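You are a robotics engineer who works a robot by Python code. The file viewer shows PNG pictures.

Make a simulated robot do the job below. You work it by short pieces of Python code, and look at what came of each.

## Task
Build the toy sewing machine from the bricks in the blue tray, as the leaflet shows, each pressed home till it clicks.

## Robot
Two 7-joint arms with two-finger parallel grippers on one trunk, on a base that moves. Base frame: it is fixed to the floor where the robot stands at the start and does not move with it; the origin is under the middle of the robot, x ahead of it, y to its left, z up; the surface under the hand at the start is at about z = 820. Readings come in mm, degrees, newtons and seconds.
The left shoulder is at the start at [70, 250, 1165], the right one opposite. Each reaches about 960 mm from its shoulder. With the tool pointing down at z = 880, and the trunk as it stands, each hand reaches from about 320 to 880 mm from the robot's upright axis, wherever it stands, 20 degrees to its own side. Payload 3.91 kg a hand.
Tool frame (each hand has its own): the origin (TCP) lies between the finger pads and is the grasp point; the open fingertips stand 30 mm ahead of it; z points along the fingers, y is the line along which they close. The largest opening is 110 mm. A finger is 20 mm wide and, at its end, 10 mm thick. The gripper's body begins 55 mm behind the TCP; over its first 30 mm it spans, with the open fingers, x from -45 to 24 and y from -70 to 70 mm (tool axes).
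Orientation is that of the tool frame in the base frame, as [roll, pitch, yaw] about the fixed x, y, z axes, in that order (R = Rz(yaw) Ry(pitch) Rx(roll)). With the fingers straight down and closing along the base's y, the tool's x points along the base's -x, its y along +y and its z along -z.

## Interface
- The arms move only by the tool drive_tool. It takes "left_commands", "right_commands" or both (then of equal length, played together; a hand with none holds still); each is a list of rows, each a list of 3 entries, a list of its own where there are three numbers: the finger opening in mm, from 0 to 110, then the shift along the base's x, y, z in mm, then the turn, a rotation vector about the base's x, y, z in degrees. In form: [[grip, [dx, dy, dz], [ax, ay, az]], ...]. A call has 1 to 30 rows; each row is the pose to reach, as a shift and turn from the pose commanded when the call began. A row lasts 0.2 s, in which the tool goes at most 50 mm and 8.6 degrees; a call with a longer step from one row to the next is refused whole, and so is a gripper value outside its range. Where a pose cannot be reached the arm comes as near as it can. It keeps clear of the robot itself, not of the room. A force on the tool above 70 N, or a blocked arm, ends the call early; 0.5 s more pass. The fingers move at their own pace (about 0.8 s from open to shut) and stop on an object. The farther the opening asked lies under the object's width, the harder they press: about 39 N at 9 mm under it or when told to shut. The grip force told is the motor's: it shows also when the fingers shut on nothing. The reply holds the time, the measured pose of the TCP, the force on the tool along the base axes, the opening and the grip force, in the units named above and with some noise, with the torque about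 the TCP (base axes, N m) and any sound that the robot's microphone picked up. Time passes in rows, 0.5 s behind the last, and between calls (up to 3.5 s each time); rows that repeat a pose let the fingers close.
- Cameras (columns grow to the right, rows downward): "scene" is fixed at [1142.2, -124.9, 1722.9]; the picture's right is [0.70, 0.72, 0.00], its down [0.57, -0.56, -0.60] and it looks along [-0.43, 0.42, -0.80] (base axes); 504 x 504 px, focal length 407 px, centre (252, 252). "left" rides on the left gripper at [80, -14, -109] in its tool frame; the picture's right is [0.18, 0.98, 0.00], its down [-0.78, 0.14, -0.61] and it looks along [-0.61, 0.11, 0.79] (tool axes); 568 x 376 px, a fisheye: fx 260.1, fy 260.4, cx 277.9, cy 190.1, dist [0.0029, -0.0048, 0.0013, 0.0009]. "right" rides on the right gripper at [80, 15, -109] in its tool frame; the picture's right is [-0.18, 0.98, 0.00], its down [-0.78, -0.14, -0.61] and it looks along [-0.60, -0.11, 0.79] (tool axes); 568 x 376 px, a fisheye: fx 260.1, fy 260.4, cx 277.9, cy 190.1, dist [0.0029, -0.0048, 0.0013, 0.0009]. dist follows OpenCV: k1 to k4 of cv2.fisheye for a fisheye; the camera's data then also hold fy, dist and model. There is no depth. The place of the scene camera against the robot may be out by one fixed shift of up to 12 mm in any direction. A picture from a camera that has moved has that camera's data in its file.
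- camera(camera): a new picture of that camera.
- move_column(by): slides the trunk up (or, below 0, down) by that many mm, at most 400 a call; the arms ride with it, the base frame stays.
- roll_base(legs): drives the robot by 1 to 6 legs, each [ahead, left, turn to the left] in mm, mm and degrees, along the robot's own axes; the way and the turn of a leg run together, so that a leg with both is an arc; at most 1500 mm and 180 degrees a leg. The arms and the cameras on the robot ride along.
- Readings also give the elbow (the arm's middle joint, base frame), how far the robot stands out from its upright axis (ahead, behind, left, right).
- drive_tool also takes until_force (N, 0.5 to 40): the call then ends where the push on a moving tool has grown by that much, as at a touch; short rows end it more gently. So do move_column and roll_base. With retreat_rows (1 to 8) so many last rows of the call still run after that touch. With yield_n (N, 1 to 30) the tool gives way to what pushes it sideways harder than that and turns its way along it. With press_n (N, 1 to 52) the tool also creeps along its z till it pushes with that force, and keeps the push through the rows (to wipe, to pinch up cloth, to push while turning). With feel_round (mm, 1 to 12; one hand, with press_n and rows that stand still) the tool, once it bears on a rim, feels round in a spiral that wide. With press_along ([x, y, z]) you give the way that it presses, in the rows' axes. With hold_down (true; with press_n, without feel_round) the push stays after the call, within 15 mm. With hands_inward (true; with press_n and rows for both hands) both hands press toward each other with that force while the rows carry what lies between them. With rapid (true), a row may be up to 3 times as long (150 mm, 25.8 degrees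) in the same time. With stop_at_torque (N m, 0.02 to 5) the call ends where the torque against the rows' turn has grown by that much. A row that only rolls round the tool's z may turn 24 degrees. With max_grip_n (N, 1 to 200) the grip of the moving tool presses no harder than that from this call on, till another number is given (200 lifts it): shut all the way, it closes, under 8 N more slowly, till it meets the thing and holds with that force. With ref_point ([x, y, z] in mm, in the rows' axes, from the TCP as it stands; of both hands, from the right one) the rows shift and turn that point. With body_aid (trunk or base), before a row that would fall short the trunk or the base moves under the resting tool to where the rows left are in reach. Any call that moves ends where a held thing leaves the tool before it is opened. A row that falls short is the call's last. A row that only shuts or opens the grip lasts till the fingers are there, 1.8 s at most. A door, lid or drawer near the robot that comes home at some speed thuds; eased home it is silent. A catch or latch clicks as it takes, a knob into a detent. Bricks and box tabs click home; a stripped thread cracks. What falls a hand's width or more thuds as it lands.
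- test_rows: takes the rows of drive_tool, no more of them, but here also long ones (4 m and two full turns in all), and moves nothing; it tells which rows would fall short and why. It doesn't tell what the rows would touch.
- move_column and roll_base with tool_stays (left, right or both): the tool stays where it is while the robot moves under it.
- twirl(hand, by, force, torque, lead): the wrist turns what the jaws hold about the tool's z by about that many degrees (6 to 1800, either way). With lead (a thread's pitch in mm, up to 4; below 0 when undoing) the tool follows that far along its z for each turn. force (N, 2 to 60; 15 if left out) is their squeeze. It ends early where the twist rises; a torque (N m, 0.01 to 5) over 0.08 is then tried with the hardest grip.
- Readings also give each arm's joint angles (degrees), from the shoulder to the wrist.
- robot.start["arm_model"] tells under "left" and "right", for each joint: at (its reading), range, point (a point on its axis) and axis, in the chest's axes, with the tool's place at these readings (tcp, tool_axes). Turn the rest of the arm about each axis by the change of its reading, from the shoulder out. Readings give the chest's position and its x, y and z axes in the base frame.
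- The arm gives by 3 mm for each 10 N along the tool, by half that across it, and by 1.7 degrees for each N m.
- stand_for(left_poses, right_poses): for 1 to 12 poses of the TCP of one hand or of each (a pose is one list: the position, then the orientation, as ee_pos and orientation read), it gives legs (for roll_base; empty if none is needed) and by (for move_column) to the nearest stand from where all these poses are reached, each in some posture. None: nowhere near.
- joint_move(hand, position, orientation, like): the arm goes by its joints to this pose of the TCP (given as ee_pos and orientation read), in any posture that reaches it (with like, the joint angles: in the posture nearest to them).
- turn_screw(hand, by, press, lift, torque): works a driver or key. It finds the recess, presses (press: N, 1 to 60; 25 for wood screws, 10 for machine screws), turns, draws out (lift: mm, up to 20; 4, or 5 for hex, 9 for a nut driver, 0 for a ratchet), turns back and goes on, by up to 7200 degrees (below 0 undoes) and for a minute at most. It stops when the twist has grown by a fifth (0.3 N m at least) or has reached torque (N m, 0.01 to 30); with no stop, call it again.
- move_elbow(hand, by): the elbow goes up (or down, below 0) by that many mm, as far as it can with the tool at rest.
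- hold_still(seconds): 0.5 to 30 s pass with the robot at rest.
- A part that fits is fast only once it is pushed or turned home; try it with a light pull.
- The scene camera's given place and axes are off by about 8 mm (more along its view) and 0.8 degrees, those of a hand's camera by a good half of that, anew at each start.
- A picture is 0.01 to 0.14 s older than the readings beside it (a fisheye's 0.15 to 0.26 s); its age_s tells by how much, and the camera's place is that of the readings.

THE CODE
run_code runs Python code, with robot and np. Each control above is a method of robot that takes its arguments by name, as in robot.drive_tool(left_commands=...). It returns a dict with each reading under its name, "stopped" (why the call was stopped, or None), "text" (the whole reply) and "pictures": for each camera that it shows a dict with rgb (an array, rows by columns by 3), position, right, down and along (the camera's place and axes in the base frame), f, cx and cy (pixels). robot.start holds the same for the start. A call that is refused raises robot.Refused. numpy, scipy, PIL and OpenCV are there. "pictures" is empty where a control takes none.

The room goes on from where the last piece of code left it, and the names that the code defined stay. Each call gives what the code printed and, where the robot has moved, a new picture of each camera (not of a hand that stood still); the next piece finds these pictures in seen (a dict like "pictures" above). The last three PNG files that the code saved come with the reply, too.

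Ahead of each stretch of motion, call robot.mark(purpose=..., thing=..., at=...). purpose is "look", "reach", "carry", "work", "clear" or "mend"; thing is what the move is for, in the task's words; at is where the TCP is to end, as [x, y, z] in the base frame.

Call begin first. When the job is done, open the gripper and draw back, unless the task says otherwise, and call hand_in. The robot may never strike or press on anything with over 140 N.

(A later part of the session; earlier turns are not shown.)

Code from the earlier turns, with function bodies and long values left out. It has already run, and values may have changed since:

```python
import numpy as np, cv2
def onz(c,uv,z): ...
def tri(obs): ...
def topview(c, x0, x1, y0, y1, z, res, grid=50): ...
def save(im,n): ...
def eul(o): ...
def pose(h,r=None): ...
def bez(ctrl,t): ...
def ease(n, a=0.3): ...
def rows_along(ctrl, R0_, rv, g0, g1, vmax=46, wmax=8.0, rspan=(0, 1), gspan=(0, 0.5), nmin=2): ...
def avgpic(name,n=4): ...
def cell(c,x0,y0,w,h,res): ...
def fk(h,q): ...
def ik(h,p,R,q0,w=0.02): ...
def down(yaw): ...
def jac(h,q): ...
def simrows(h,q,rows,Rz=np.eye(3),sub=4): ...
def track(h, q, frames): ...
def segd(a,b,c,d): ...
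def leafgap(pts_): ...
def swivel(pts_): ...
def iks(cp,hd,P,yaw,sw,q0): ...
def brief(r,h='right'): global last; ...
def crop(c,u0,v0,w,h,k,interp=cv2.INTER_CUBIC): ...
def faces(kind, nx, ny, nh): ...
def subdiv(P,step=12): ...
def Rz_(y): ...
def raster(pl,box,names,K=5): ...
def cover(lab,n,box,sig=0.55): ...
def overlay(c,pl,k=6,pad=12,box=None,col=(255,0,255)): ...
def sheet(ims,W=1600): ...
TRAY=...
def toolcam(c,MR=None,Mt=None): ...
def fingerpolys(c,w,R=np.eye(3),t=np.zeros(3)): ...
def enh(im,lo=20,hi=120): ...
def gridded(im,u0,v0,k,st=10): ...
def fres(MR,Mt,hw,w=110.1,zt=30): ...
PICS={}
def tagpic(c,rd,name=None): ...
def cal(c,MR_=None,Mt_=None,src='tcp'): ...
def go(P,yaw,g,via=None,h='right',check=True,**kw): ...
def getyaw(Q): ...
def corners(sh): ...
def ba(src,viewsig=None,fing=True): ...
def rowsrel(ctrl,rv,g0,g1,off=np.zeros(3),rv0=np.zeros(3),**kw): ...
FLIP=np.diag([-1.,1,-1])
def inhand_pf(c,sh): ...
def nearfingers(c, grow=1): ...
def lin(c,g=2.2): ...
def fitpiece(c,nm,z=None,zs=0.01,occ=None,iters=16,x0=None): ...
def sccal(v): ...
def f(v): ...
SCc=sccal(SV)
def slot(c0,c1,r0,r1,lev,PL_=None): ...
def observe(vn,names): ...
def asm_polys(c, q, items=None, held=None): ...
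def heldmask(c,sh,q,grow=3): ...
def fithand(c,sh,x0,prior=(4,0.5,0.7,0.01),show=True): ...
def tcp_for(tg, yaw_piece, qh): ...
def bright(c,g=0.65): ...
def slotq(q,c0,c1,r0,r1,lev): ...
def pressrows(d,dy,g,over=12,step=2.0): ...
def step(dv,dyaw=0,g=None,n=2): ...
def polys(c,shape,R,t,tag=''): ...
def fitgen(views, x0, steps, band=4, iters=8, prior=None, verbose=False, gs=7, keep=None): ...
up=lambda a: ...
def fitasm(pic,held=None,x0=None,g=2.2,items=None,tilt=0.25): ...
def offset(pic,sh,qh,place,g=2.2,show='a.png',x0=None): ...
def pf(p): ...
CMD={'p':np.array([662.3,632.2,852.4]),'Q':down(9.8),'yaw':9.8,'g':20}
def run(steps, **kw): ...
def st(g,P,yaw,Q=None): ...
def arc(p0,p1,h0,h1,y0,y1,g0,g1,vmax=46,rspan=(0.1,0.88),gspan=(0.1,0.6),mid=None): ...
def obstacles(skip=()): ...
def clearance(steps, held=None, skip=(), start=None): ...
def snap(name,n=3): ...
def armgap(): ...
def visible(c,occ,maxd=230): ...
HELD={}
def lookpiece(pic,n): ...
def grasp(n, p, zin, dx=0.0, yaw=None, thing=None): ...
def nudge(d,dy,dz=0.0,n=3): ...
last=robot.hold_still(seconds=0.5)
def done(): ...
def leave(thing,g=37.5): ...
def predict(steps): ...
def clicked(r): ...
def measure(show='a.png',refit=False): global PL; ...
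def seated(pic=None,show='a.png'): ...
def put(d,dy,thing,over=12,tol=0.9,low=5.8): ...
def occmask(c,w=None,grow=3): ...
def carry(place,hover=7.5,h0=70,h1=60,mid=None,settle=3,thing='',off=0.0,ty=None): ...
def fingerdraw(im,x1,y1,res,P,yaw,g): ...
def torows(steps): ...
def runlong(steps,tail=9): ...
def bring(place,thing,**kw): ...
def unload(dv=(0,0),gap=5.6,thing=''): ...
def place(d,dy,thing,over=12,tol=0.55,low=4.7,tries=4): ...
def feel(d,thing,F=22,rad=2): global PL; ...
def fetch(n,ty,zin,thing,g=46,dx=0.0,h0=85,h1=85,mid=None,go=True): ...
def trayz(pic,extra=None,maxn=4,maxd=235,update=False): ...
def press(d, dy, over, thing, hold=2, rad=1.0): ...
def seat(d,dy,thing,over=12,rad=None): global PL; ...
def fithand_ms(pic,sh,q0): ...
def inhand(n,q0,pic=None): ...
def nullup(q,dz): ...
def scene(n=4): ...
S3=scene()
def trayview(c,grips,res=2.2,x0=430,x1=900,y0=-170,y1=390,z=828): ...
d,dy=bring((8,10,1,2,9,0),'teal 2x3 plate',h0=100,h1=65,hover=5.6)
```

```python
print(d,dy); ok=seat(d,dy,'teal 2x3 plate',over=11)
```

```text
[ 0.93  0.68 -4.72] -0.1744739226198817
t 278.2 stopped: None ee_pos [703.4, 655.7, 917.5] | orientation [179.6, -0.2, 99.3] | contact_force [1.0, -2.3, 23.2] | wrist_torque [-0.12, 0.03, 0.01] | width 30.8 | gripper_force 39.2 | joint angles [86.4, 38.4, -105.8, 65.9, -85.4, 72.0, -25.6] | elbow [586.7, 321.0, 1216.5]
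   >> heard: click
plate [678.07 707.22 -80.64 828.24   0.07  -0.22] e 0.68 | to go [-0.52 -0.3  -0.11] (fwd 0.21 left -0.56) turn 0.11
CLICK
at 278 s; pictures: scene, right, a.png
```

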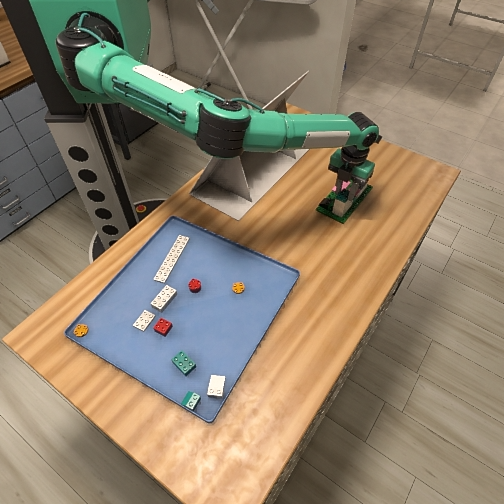

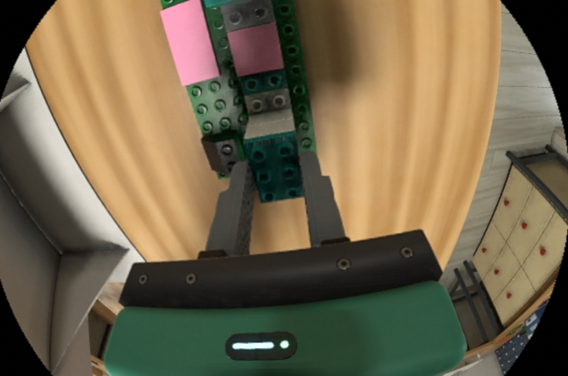

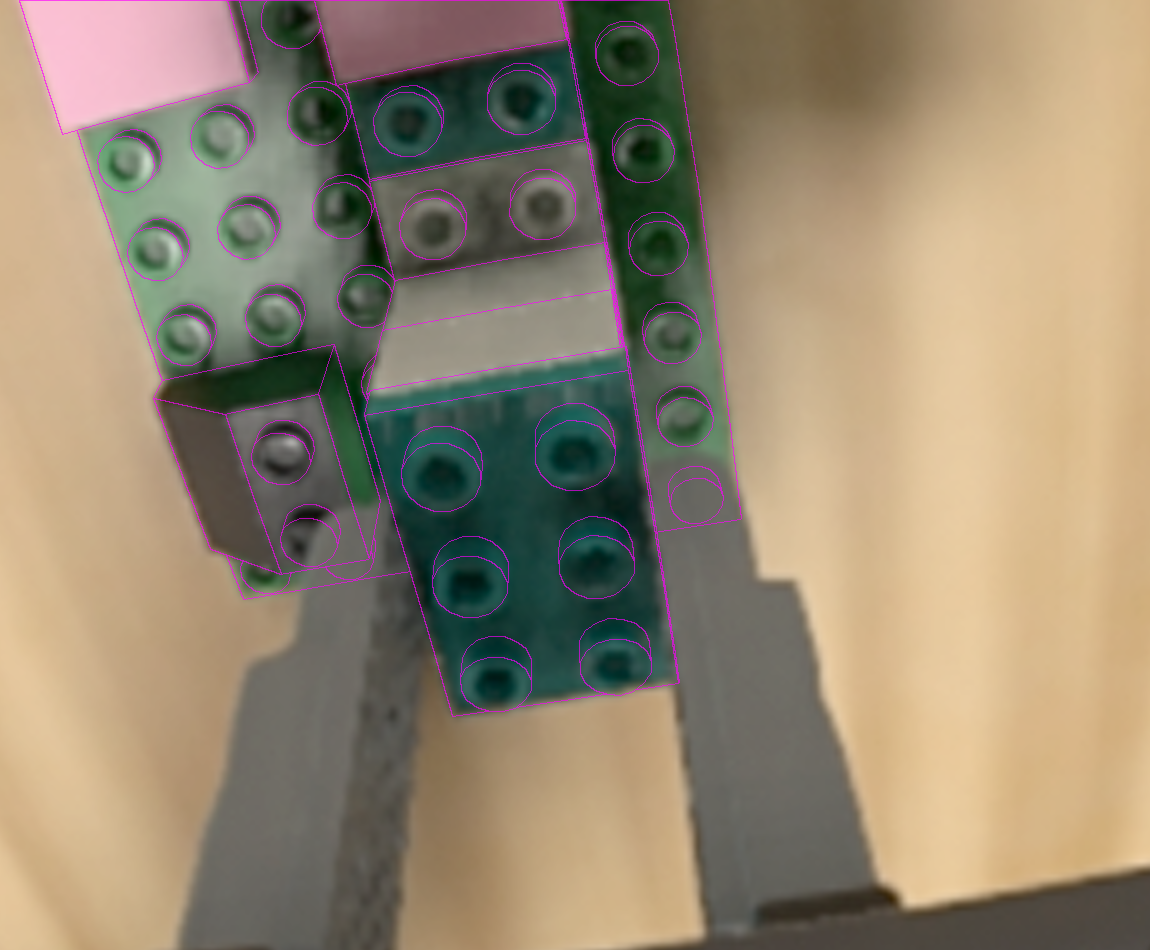

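```python
RES={'tplate':HELD['res'].copy()}
leave('teal 2x3 plate')
print([np.round(onz(SCc,uv,820)) for uv in([238,219],[310,150],[191,193])])
steps=fetch('long',-62.8,32.3,'long white 2x10 plate',g=46,h0=70,h1=85,mid=[660,340,965],go=False)
predict(steps); print(np.round([s_[1] for s_ in steps]))
print(robot.test_rows(right_commands=torows(steps))['text'])
```

```text
t 279.2 stopped: None ee_pos [702.3, 654.0, 914.7] | orientation [-179.9, 0.3, 99.4] | contact_force [-0.1, -0.4, 0.1] | wrist_torque [0.03, 0.01, 0.0] | width 37.8 | gripper_force 0.1 | joint angles [86.5, 38.5, -105.9, 66.5, -85.3, 72.4, -25.2] | elbow [583.8, 315.9, 1217.7]
built: ['black', 'pink4', 'w4a', 't2a', 'w4c', 'gplate', 'pink2', 'w3a', 'w3b', 'ground', 't2b', 'tplate']
[array([[517., 410., 820.]]), array([[454., 805., 820.]]), array([[335., 379., 820.]])]
20 gaps [2, 2, 13, 24, 37, 65, 99, 99, 99, 99, 99, 99, 87, 73, 69, 69, 67, 66, 66, 66]
   predicted: least gap 140, end joints [  87.  111. -126.  129. -116.   61.  -47.] swivel 22 elbow [ 375. -112. 1236.]
[[703. 654. 923.]
 [703. 651. 936.]
 [699. 635. 949.]
 [693. 607. 957.]
 [683. 570. 962.]
 [670. 527. 963.]
 [655. 483. 963.]
 [639. 441. 961.]
 [621. 398. 957.]
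 [603. 357. 953.]
 [583. 316. 947.]
 [561. 276. 939.]
 [539. 239. 928.]
 [519. 209. 914.]
 [505. 190. 897.]
 [499. 183. 878.]
 [498. 182. 866.]
 [498. 182. 860.]
 [498. 182. 858.]
 [498. 182. 858.]
 [498. 182. 858.]
 [498. 182. 858.]
 [498. 182. 858.]]
every row is in reach
at 279 s; pictures: scene, right
```

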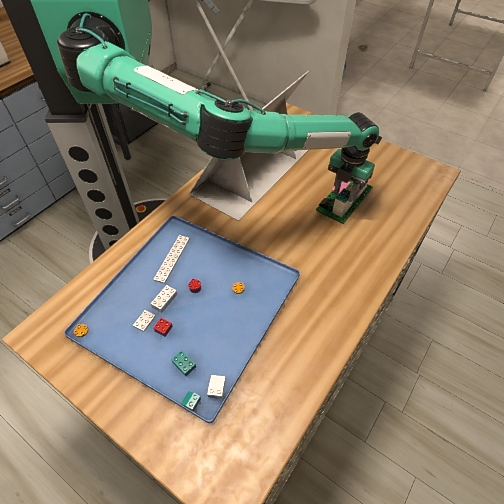

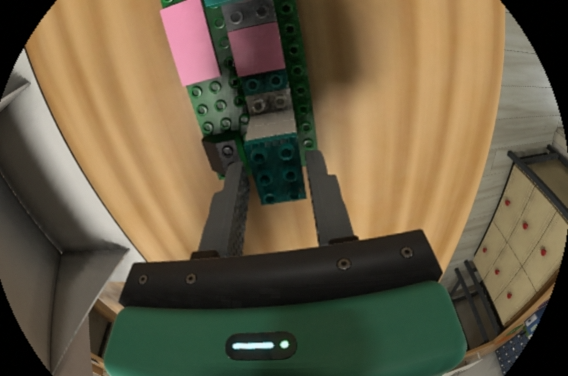

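```python
pic=fetch('long',-62.8,32.3,'long white 2x10 plate',g=46,h0=70,h1=85,mid=[690,300,965])
```

```text
20 gaps [2, 2, 13, 24, 39, 69, 99, 99, 99, 99, 99, 99, 81, 69, 67, 68, 67, 66, 66, 66]
t 285.0 stopped: None ee_pos [497.1, 181.5, 856.5] | orientation [180.0, 0.0, 117.4] | contact_force [1.4, -1.1, 1.5] | wrist_torque [0.03, 0.04, -0.02] | width 30.4 | gripper_force 39.1 | joint angles [89.6, 112.6, -127.4, 129.1, -115.9, 61.5, -47.8] | elbow [368.7, -112.7, 1231.8]
   elbow swivel 21, arm axis to leaflet top 230
floor 825.20 in hand [ -2.7   -0.09  -0.27 -32.28] e 1.29 height free [ -2.99   0.02  -0.27 -31.6 ]
at 285 s; pictures: scene, right, a.png
```

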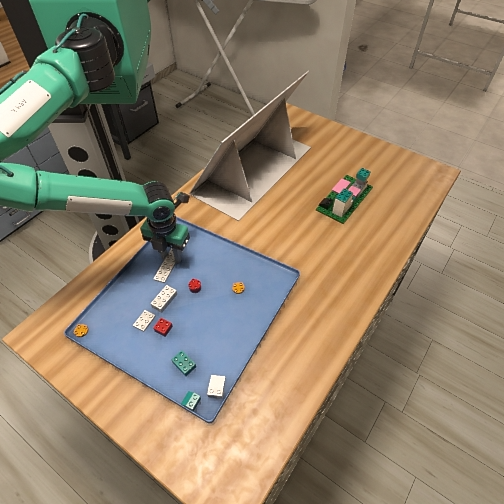

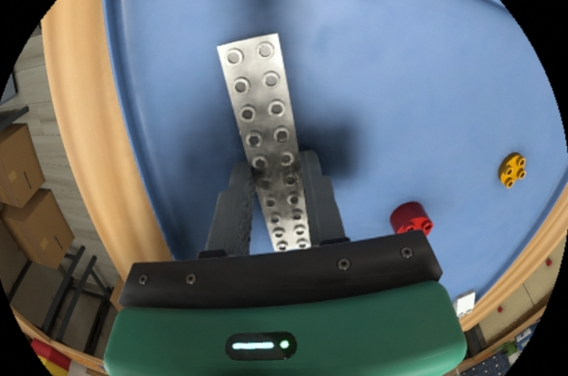

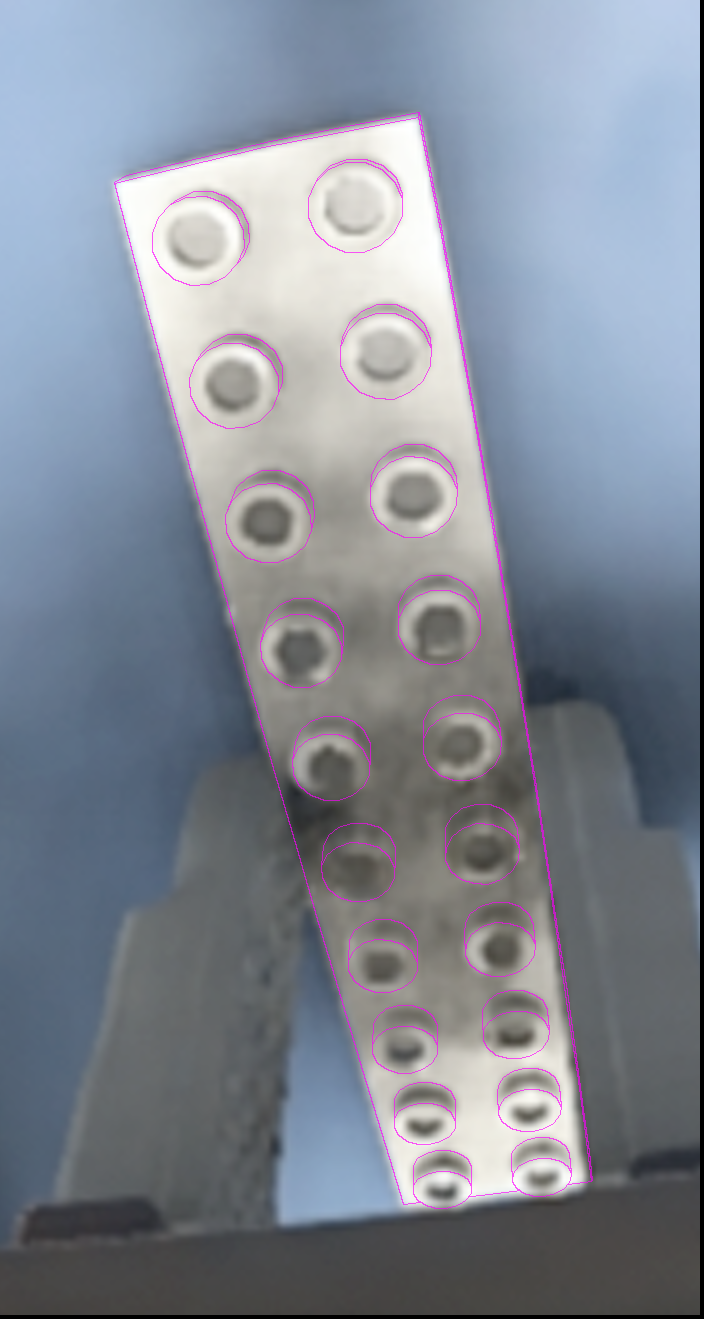

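```python
steps=carry((1,10,1,2,10,0),hover=6.0,h0=95,h1=75,mid=[700,290,980],thing='long white 2x10 plate')
predict(steps); print(np.round([s_[1] for s_ in steps]))
pic=PICS['G_long']
qt,sd,e=fitgen([(lin(pic),inhand_pf(pic,HELD['sh']),occmask(pic,grow=0))],np.r_[HELD['q'],0,0],[.4,.4,.5,.4,1,.4],prior=[4,.5,.7,2,1,1],iters=20,band=3); print(qt,sd,e)
```

```text
29 gaps [20, 19, 18, 23, 42, 52, 65, 84, 99, 99, 99, 77, 57, 53, 51, 48, 43, 34, 24, 18, 13, 9, 6, 4, 2, 1, 1, 1, 1]
   predicted: least gap 152, end joints [  88.   30. -107.   57.  -81.   74.  -27.] swivel 16 elbow [ 569.  374. 1222.]
[[498. 182. 863.]
 [499. 182. 875.]
 [503. 186. 893.]
 [516. 198. 912.]
 [536. 220. 928.]
 [558. 253. 942.]
 [581. 290. 952.]
 [601. 330. 960.]
 [619. 371. 967.]
 [635. 413. 972.]
 [649. 455. 976.]
 [661. 499. 979.]
 [672. 543. 981.]
 [681. 587. 981.]
 [687. 628. 980.]
 [691. 661. 977.]
 [693. 686. 971.]
 [694. 702. 962.]
 [694. 707. 952.]
 [694. 707. 947.]
 [694. 707. 941.]
 [694. 707. 937.]
 [694. 707. 934.]
 [694. 707. 932.]
 [694. 707. 931.]
 [694. 707. 930.]
 [694. 707. 930.]
 [694. 707. 930.]
 [694. 707. 930.]]
[ -2.79  -0.03  -0.2  -31.99   0.1   -0.32] [0.03 0.02 0.02 0.05 0.11 0.04] 1.2429055802775932
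at 285 s; pictures: none, as the robot has not moved
```

```python
d,dy=bring((1,10,1,2,10,0),'long white 2x10 plate',hover=6.0,h0=95,h1=75,mid=[715,285,980])
```

```text
29 gaps [20, 19, 18, 23, 41, 51, 64, 83, 99, 99, 99, 76, 56, 53, 51, 48, 43, 34, 24, 18, 13, 9, 6, 4, 2, 1, 1, 1, 1]
   predicted: least gap 152, end joints [  88.   30. -107.   57.  -81.   74.  -27.] swivel 16 elbow [ 569.  374. 1222.]
t 291.6 stopped: None ee_pos [694.0, 706.8, 927.7] | orientation [180.0, 0.0, 99.8] | contact_force [0.7, 0.3, -0.2] | wrist_torque [0.02, -0.02, 0.02] | width 30.4 | gripper_force 39.1 | joint angles [87.5, 31.5, -105.7, 59.5, -83.1, 74.0, -26.1] | elbow [573.9, 366.7, 1218.7]
   elbow swivel 14, arm axis to leaflet top 153
in hand [ -2.88  -0.03  -0.27 -31.87] refit [ -2.97   0.04  -0.25 -31.86]
plate [678.72 707.34 -80.9  829.7   -0.13   0.14] e 0.63 | to go [ 0.85 -0.08 -4.03] (fwd 0.22 left 0.83) turn -0.43
at 292 s; pictures: scene, right, a.png
```

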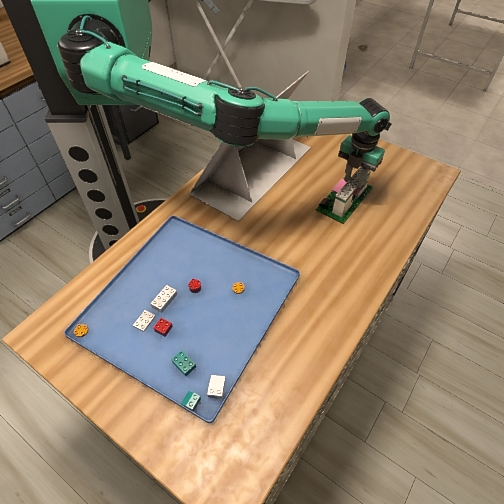

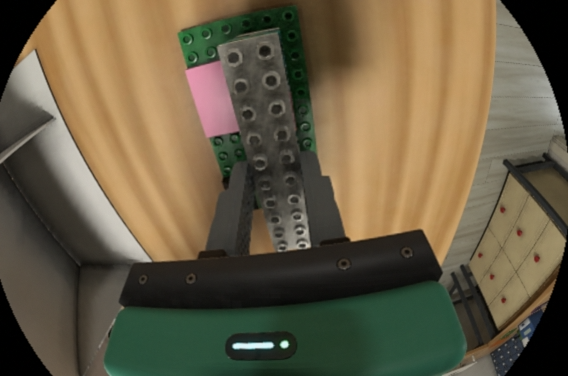

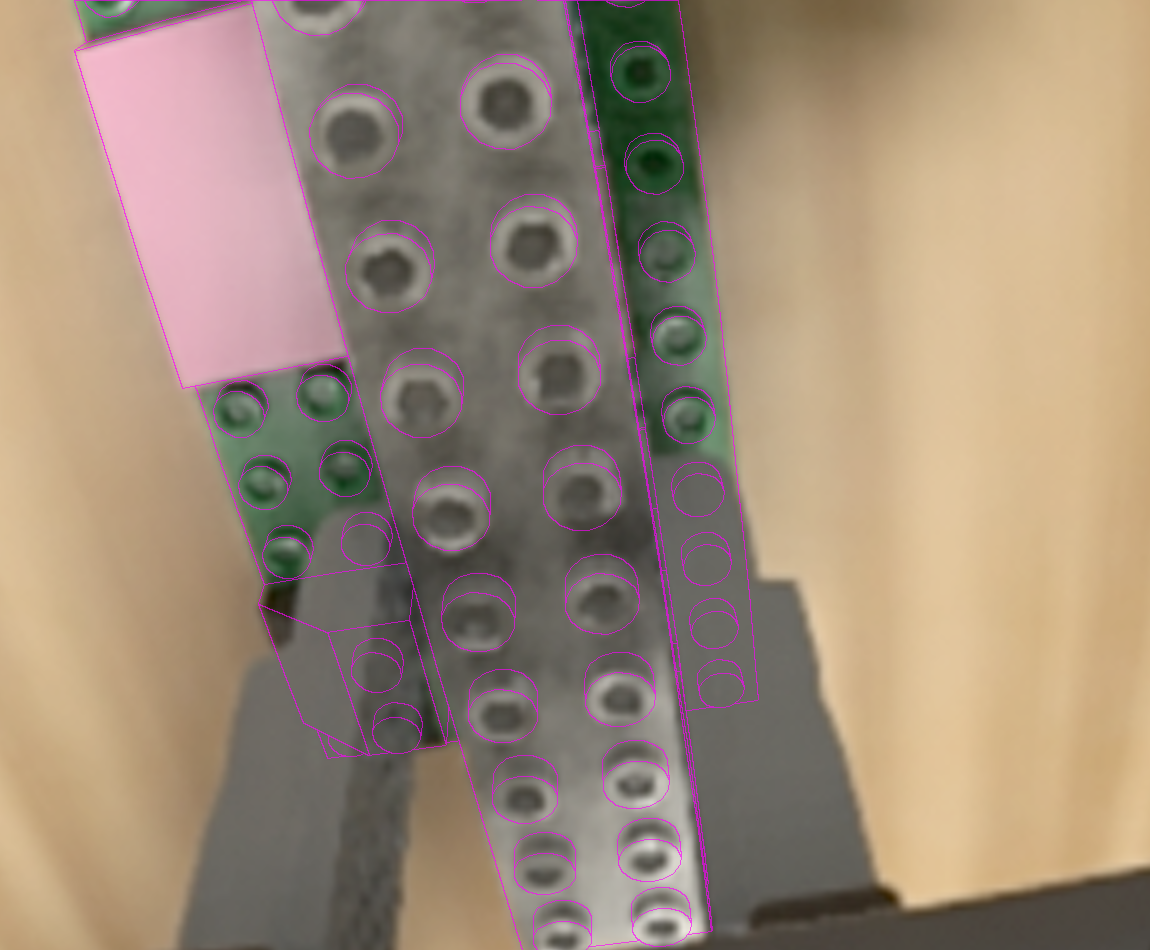

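```python
pic=snap('P2_long',n=6); c=cal(pic)
for tl in (0.05,0.25,1.0):
    q,e=fitasm(pic,(HELD['sh'],HELD['q']),tilt=tl); tg=slotq(q,1,10,1,2,10)
    hp=pic['tp']+pic['tQ'].apply(FLIP@HELD['q'][[0,1,3]]); dd=tg-hp
    print(q,e,dd,Rz_(-CMD['yaw'])@dd,q[2]-CMD['yaw']-HELD['q'][2])
box=(170,0,160,110)
q,e=fitasm(pic,(HELD['sh'],HELD['q']))
save(np.vstack([overlay(bright(c),asm_polys(c,q)+[(u,'H'+n) for u,n in inhand_pf(pic,HELD['sh'])(HELD['q'])],k=6,box=box),crop(bright(c),*box,6)]),'a.png')
print(CMD)
```

```text
[678.7  707.34 -80.86 829.74  -0.01   0.01] 0.6406016586700016 [ 0.66  0.06 -3.96] [ 0.05  0.66 -3.96] -0.21935891436717048
[678.73 707.34 -80.92 829.74  -0.15   0.17] 0.6414387949245686 [ 0.88 -0.11 -4.  ] [ 0.25  0.85 -4.  ] -0.27574405054762285
[678.8  707.44 -80.97 829.39  -0.82   0.57] 0.6446588825461684 [ 1.76 -0.35 -4.55] [ 0.64  1.68 -4.55] -0.33399371151704604
{'p': array([694.36, 706.99, 929.57]), 'Q': Rotation.from_matrix(array([[-0.17,  0.99,  0.  ],
                            [ 0.99,  0.17,  0.  ],
                            [ 0.  ,  0.  , -1.  ]])), 'yaw': np.float64(-80.37379935734234), 'g': 20}
at 292 s; pictures: a.png
```

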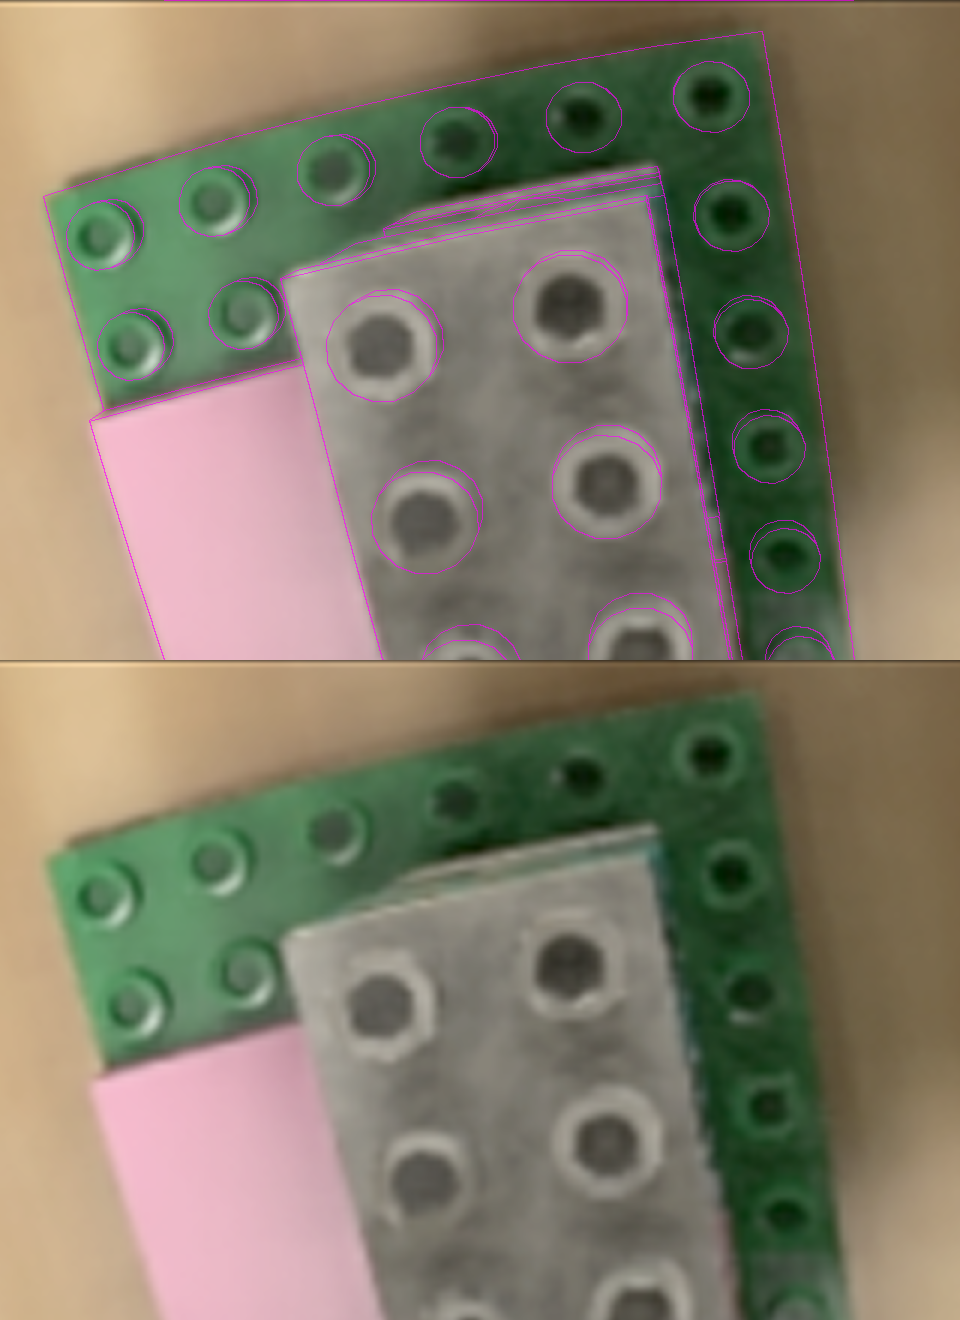

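```python
ok=seat(d,dy,'long white 2x10 plate',over=12)
```

```text
t 294.6 stopped: None ee_pos [694.8, 706.8, 925.7] | orientation [179.5, -0.3, 99.2] | contact_force [2.4, 0.1, 23.1] | wrist_torque [-0.04, -0.12, 0.03] | width 30.4 | gripper_force 38.9 | joint angles [87.0, 31.2, -105.5, 58.7, -83.4, 73.5, -25.9] | elbow [570.8, 366.0, 1210.7]
plate [678.99 707.18 -81.19 827.17   0.03   0.2 ] e 0.61 | to go [-0.03 -0.34 -2.5 ] (fwd 0.33 left -0.09) turn -0.12
NO CLICK
at 295 s; pictures: scene, a.png
```

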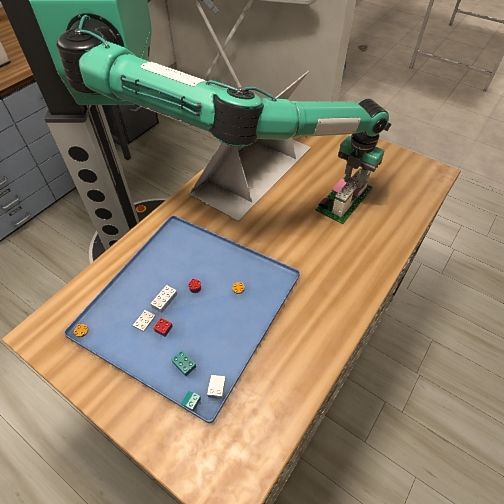

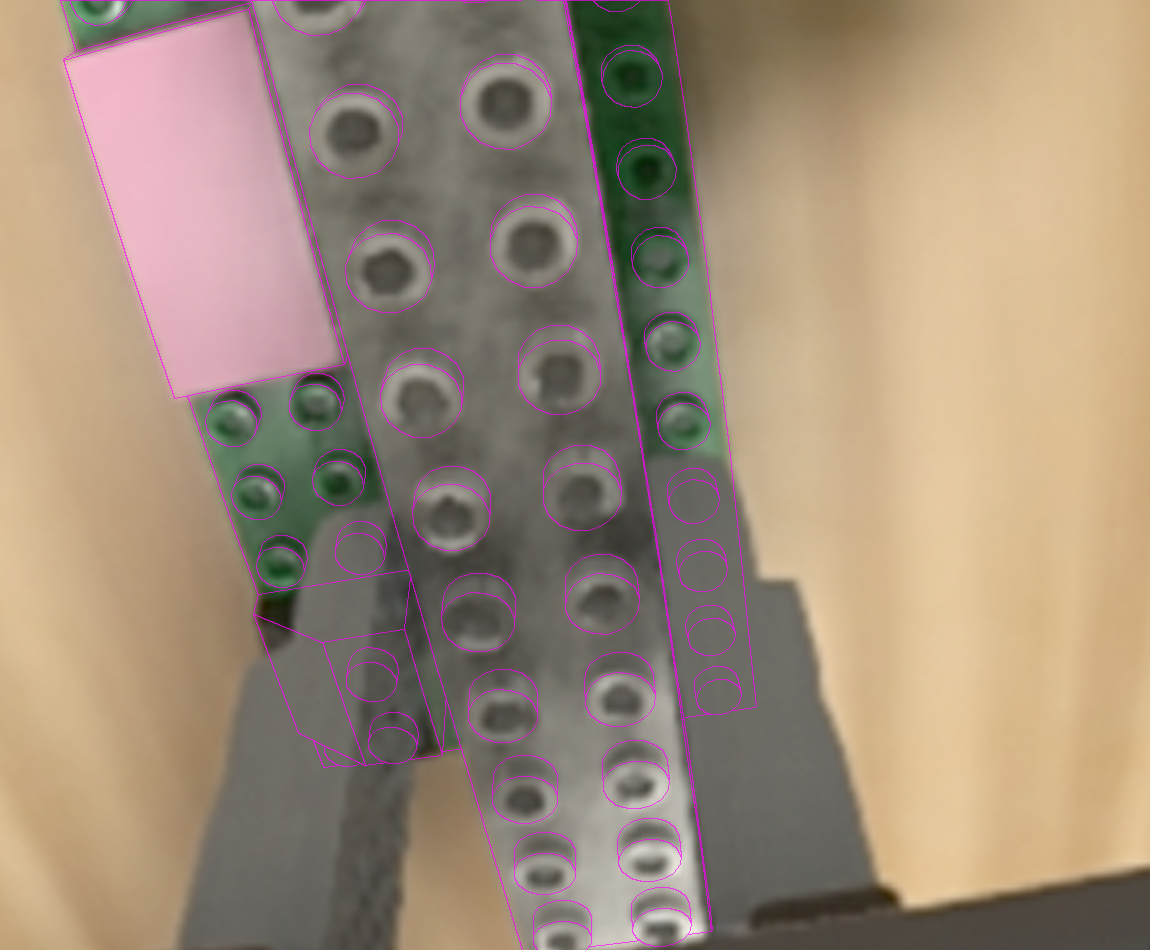

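```python
p0=CMD['p'].copy(); y=CMD['yaw']
robot.mark(purpose='work',thing='long white 2x10 plate',at=[float(v) for v in HELD['home']])
r=run([st(20,p0+[0,0,-z],y) for z in(2,4,6,6,6)]); print(clicked(r)); q,d2,dy2=seated()
print(fithand(PICS['S_long'],HELD['sh'],HELD['q'],(2,.3,.4,2)))
```

```text
t 295.7 stopped: None ee_pos [695.0, 706.7, 921.7] | orientation [179.6, -0.2, 99.2] | contact_force [0.8, -4.3, 29.0] | wrist_torque [-0.16, 0.0, 0.03] | width 30.4 | gripper_force 38.8 | joint angles [86.6, 30.8, -105.5, 57.9, -83.3, 73.5, -26.2] | elbow [573.3, 370.6, 1212.6]
   >> heard: click
True
plate [678.91 707.03 -81.06 830.7   -0.01   0.09] e 0.56 | to go [-0.06 -0.25  1.02] (fwd 0.24 left -0.10) turn 0.00
(array([ -3.47,   0.15,  -0.15, -29.92]), np.float64(0.8320278969118259))
at 296 s; pictures: scene, right, a.png
```

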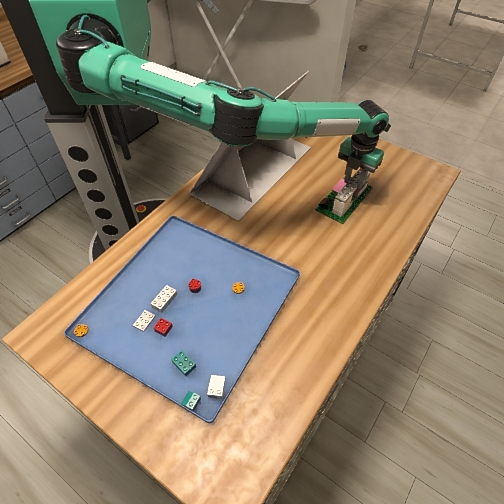

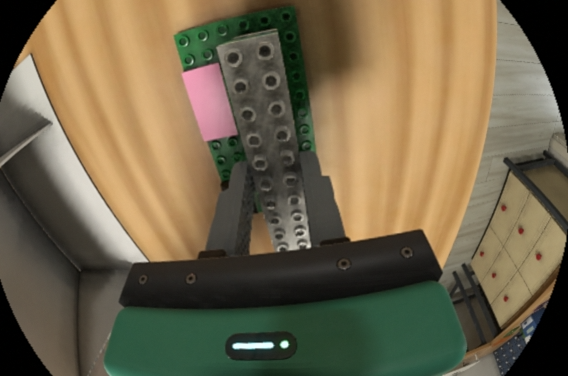

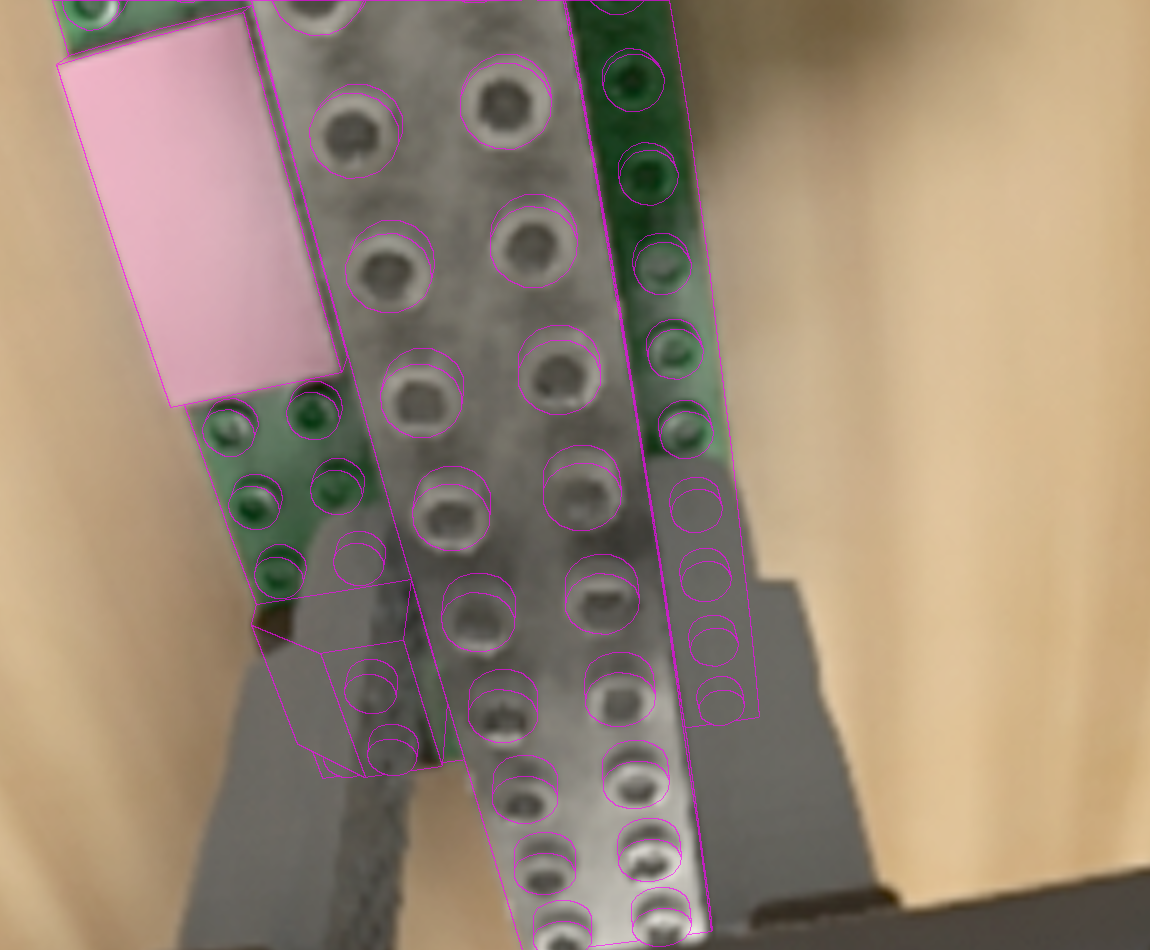

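```python
def fit6(pic,q0):
    return fitgen([(lin(pic),inhand_pf(pic,HELD['sh']),occmask(pic,grow=0))],np.r_[q0,0,0],[.4,.4,.5,.4,1,.4],prior=[4,.5,.7,3,1,2],iters=24,band=3)
pic=snap('S2_long',n=6); pic['tp']=HELD['home'].copy()
for nm in('G_long','P2_long','S2_long'):
    print(nm,*fit6(PICS[nm],HELD['q']))
qt=fit6(pic,HELD['q'])[0]
for tl in(0.05,0.25,1,3):
    q,e=fitasm(pic,(HELD['sh'],qt[:4]),tilt=tl); print(q,e,'gap',(pic['tp'][2]+qt[3])-slotq(q,1,10,1,2,10)[2])
print(last['text'])
S4=scene(); save(crop(S4,305,160,80,70,12),'a.png')
```

```text
G_long [ -2.77  -0.02  -0.19 -32.03   0.17  -0.35] [0.03 0.02 0.02 0.06 0.11 0.04] 1.2385551440149376
P2_long [ -2.88   0.07  -0.15 -31.82   0.08  -0.53] [0.03 0.03 0.02 0.05 0.12 0.04] 0.8120151914427823
S2_long [ -3.19  -0.1   -0.16 -30.34  -1.29  -0.41] [0.04 0.04 0.02 0.06 0.16 0.05] 0.8635802897554763
[678.92 707.05 -81.04 830.75   0.     0.01] 0.5851092549409075 gap 0.44342825966487
[678.91 707.05 -81.05 830.69  -0.01   0.08] 0.5857954677678752 gap 0.5104276992307177
[678.92 707.03 -81.06 830.62  -0.05   0.18] 0.5845187394690984 gap 0.5901687089294683
[678.93 707.03 -81.06 830.56  -0.27   0.12] 0.5861402202276818 gap 0.7108294027352713
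t: 295.7
left_ee_pos: [-266.0, 991.9, 1052.9]
left_orientation: [-180.0, 38.9, -123.3]
left_contact_force: [-0.1, 0.4, -0.3]
left_mean force: [0.14, 0.14, -0.11]
left_wrist_torque: [0.01, -0.01, 0.02]
left_width: 110.1
left_gripper_force: 0.1
left_joint angles: [-37.5, 35.9, 69.0, 133.3, 66.7, -87.9, -0.2]
left_elbow: [-475.2, 624.7, 983.8]
right_ee_pos: [695.0, 706.7, 921.7]
right_orientation: [179.6, -0.2, 99.2]
right_contact_force: [0.8, -4.3, 29.0]
right_mean force: [0.73, -4.8, 28.87]
right_wrist_torque: [-0.16, 0.0, 0.03]
right_width: 30.4
right_gripper_force: 38.8
right_joint angles: [86.6, 30.8, -105.5, 57.9, -83.3, 73.5, -26.2]
right_elbow: [573.3, 370.6, 1212.6]
right joints allow a turn about the tool's z of: [200.0, -140.0]
trunk travel left (down, up): [-675.0, 265.0]
robot x, y, heading: [-34.6, 366.1, 46.2]
stands out: [836.0, 290.0, 667.0, 515.0]
chest position: [-40.6, 367.8, 1237.6]
chest axes: [[0.69, 0.7238, 0.001], [-0.7238, 0.69, -0.0015], [-0.0017, 0.0003, 1.0]]
heard: click
at 296 s; pictures: a.png
```

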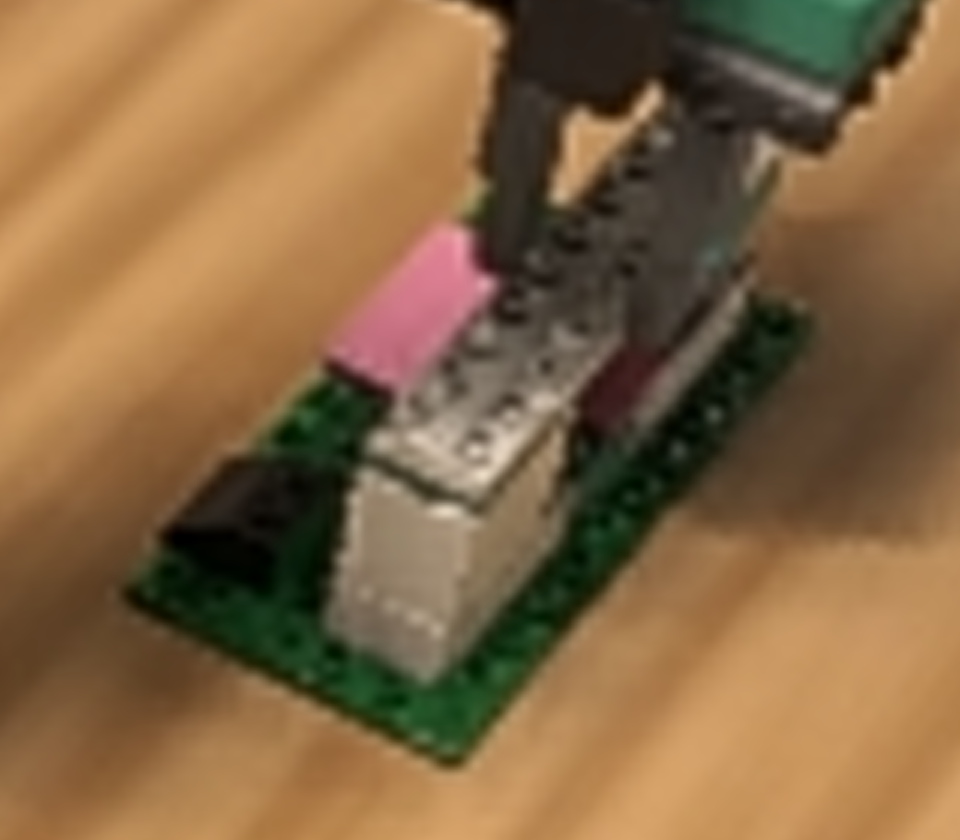

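```python
PL=np.array([678.9,707.05,-81.05,827.7]); HELD['home']=HELD['home']-[0,0,1.0]
leave('long white 2x10 plate')
steps=fetch('t3',2.2,36.5,'teal 2x3 brick',g=46,h0=80,h1=85,go=False)
gp=predict(steps); t=robot.test_rows(right_commands=torows(steps))['text']; print(t)
if gp>85 and 'every row' in t: pic=fetch('t3',2.2,36.5,'teal 2x3 brick',g=46,h0=80,h1=85)
```

```text
t 296.8 stopped: None ee_pos [694.2, 707.0, 923.8] | orientation [180.0, 0.1, 99.4] | contact_force [0.4, 0.2, -0.1] | wrist_torque [-0.01, 0.02, 0.02] | width 37.8 | gripper_force 0.1 | joint angles [86.9, 31.1, -106.1, 58.6, -83.0, 73.3, -26.1] | elbow [571.4, 367.4, 1218.8]
built: ['black', 'pink4', 'w4a', 't2a', 'w4c', 'gplate', 'pink2', 'w3a', 'w3b', 'ground', 't2b', 'tplate', 'long']
24 gaps [2, 2, 11, 21, 28, 32, 48, 84, 99, 99, 99, 92, 84, 82, 80, 88, 69, 63, 49, 44, 43, 43, 43, 43]
   predicted: least gap 151, end joints [  91.   99. -122.   74.  -81.   61. -163.] swivel 25 elbow [ 445.  -67. 1230.]
every row is in reach
24 gaps [2, 2, 11, 21, 28, 32, 48, 84, 99, 99, 99, 92, 84, 82, 80, 88, 69, 63, 49, 44, 43, 43, 43, 43]
t 303.2 stopped: None ee_pos [757.9, 18.6, 860.2] | orientation [-179.9, -0.1, -177.7] | contact_force [0.6, -0.1, 0.7] | wrist_torque [0.02, -0.02, -0.03] | width 30.3 | gripper_force 39.0 | joint angles [91.3, 100.0, -121.5, 74.5, -81.5, 61.0, -163.6] | elbow [442.1, -66.4, 1229.0]
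   elbow swivel 25, arm axis to leaflet top 364
floor 825.20 in hand [ -0.36  -0.26  -0.42 -36.5 ] e 0.38 height free [ -0.59  -0.23  -0.61 -35.87]
at 303 s; pictures: scene, right, a.png
```

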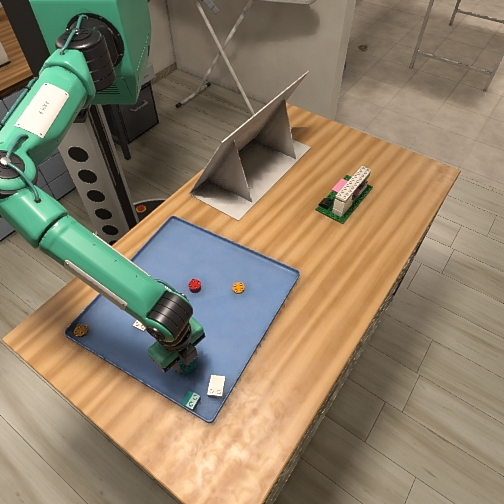

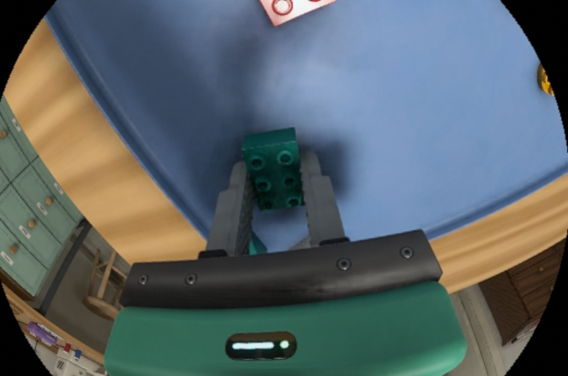

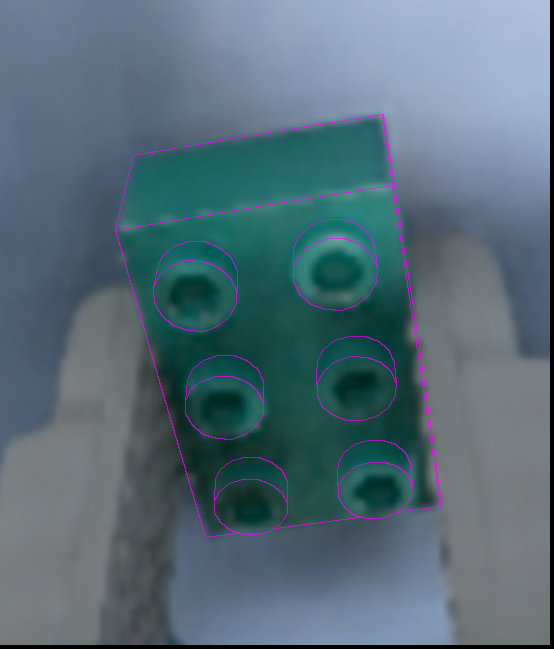

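```python
d,dy=bring((1,3,1,2,11,0),'teal 2x3 brick',h0=115,h1=75,hover=6.2)
```

```text
34 gaps [35, 35, 36, 41, 48, 58, 79, 90, 86, 88, 95, 99, 99, 99, 99, 79, 53, 49, 48, 46, 43, 38, 31, 24, 18, 13, 9, 6, 4, 2, 1, 1, 1, 1]
   predicted: least gap 132, end joints [  86.   20. -104.   44.  -82.   77.  -30.] swivel 13 elbow [ 541.  433. 1210.]
t 309.4 stopped: None ee_pos [685.6, 763.5, 954.6] | orientation [179.8, 0.0, 99.6] | contact_force [0.1, 0.5, -0.1] | wrist_torque [-0.02, -0.02, 0.04] | width 30.3 | gripper_force 39.5 | joint angles [87.9, 23.0, -103.1, 48.8, -82.4, 78.0, -27.9] | elbow [549.4, 422.8, 1220.6]
t 311.3 stopped: None ee_pos [684.5, 762.6, 940.2] | orientation [179.8, 0.0, 99.6] | contact_force [-0.5, 0.6, 0.9] | wrist_torque [0.04, 0.0, 0.0] | width 30.3 | gripper_force 39.4 | joint angles [86.7, 22.9, -103.2, 48.6, -82.8, 76.9, -27.9] | elbow [548.3, 424.4, 1212.4]
   elbow swivel 12, arm axis to leaflet top 135
in hand [ -0.5   -0.24  -0.53 -36.12] refit [ -0.16  -0.23  -0.23 -36.12]
plate [679.49 708.69 -81.13 827.82  -0.17  -0.06] e 0.74 | to go [ 0.74  1.72 -6.19] (fwd -1.58 left 1.01) turn -0.20
at 311 s; pictures: scene, right, a.png
```

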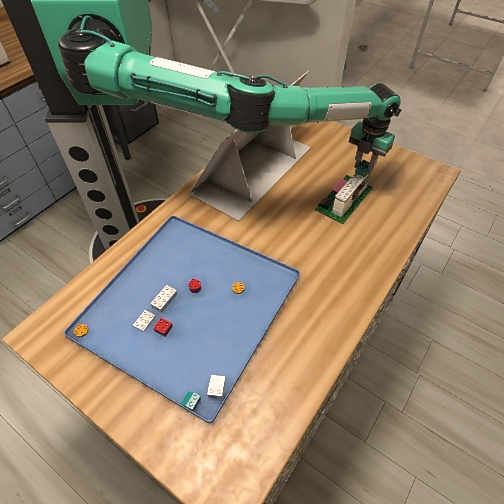

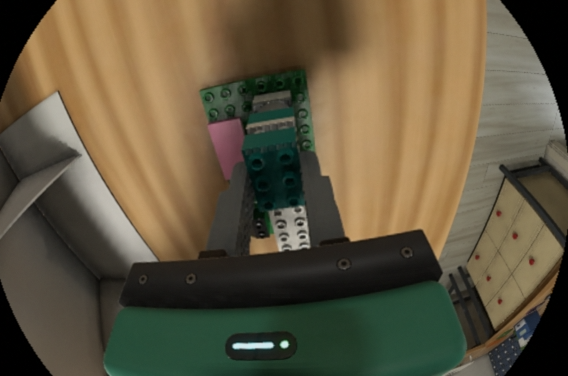

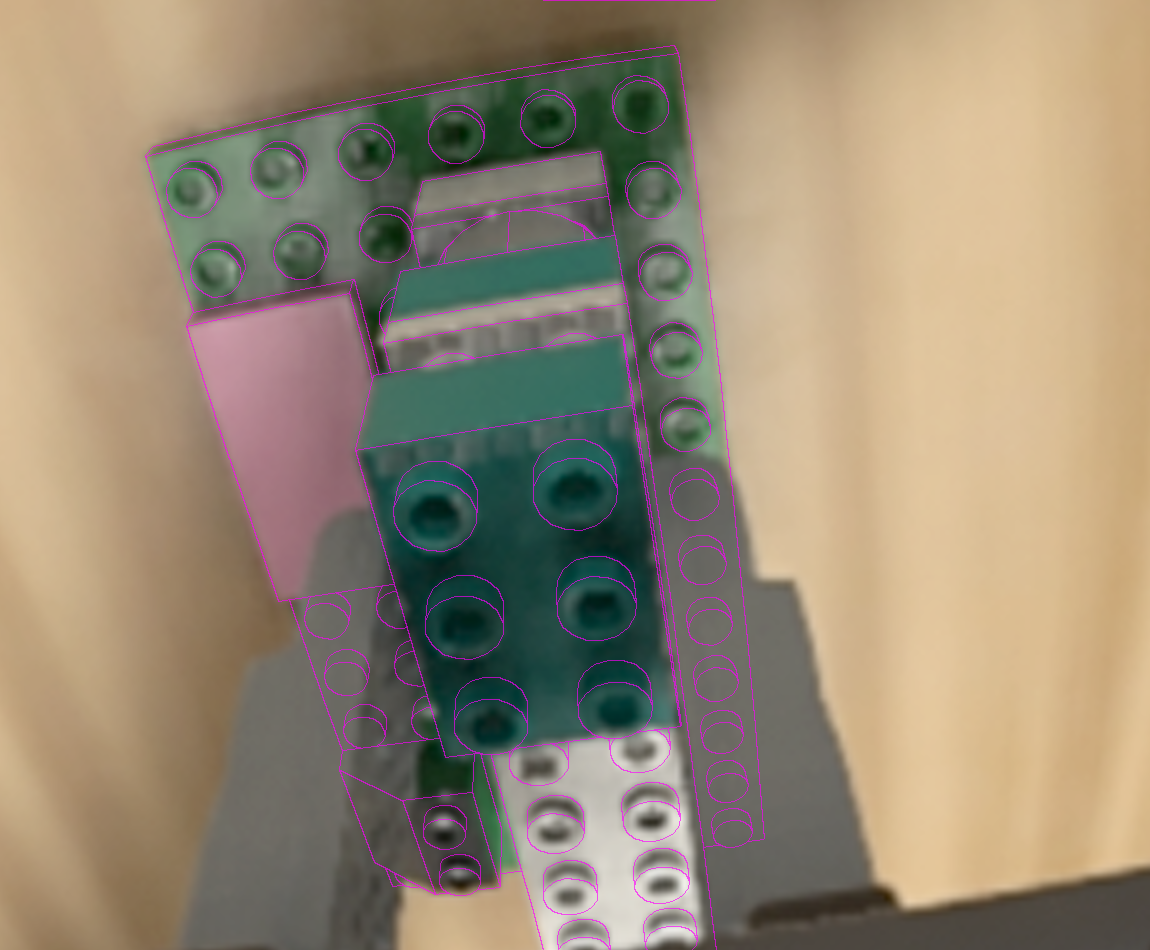

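```python
print(d,dy); ok=seat(d,dy,'teal 2x3 brick',over=12)
```

```text
[ 0.79  1.43 -6.19] -0.19585240628703104
t 314.8 stopped: None ee_pos [686.1, 766.0, 936.1] | orientation [179.7, -0.1, 99.6] | contact_force [0.9, -0.1, 33.0] | wrist_torque [-0.24, 0.09, 0.01] | width 30.3 | gripper_force 38.5 | joint angles [86.1, 21.2, -104.1, 45.1, -81.6, 76.2, -29.8] | elbow [545.7, 429.0, 1211.4]
plate [678.59 706.85 -81.21 824.39  -0.27  -0.03] e 0.67 | to go [-0.63 -1.37 -3.43] (fwd 1.24 left -0.85) turn -0.28
NO CLICK
at 315 s; pictures: scene, right, a.png
```

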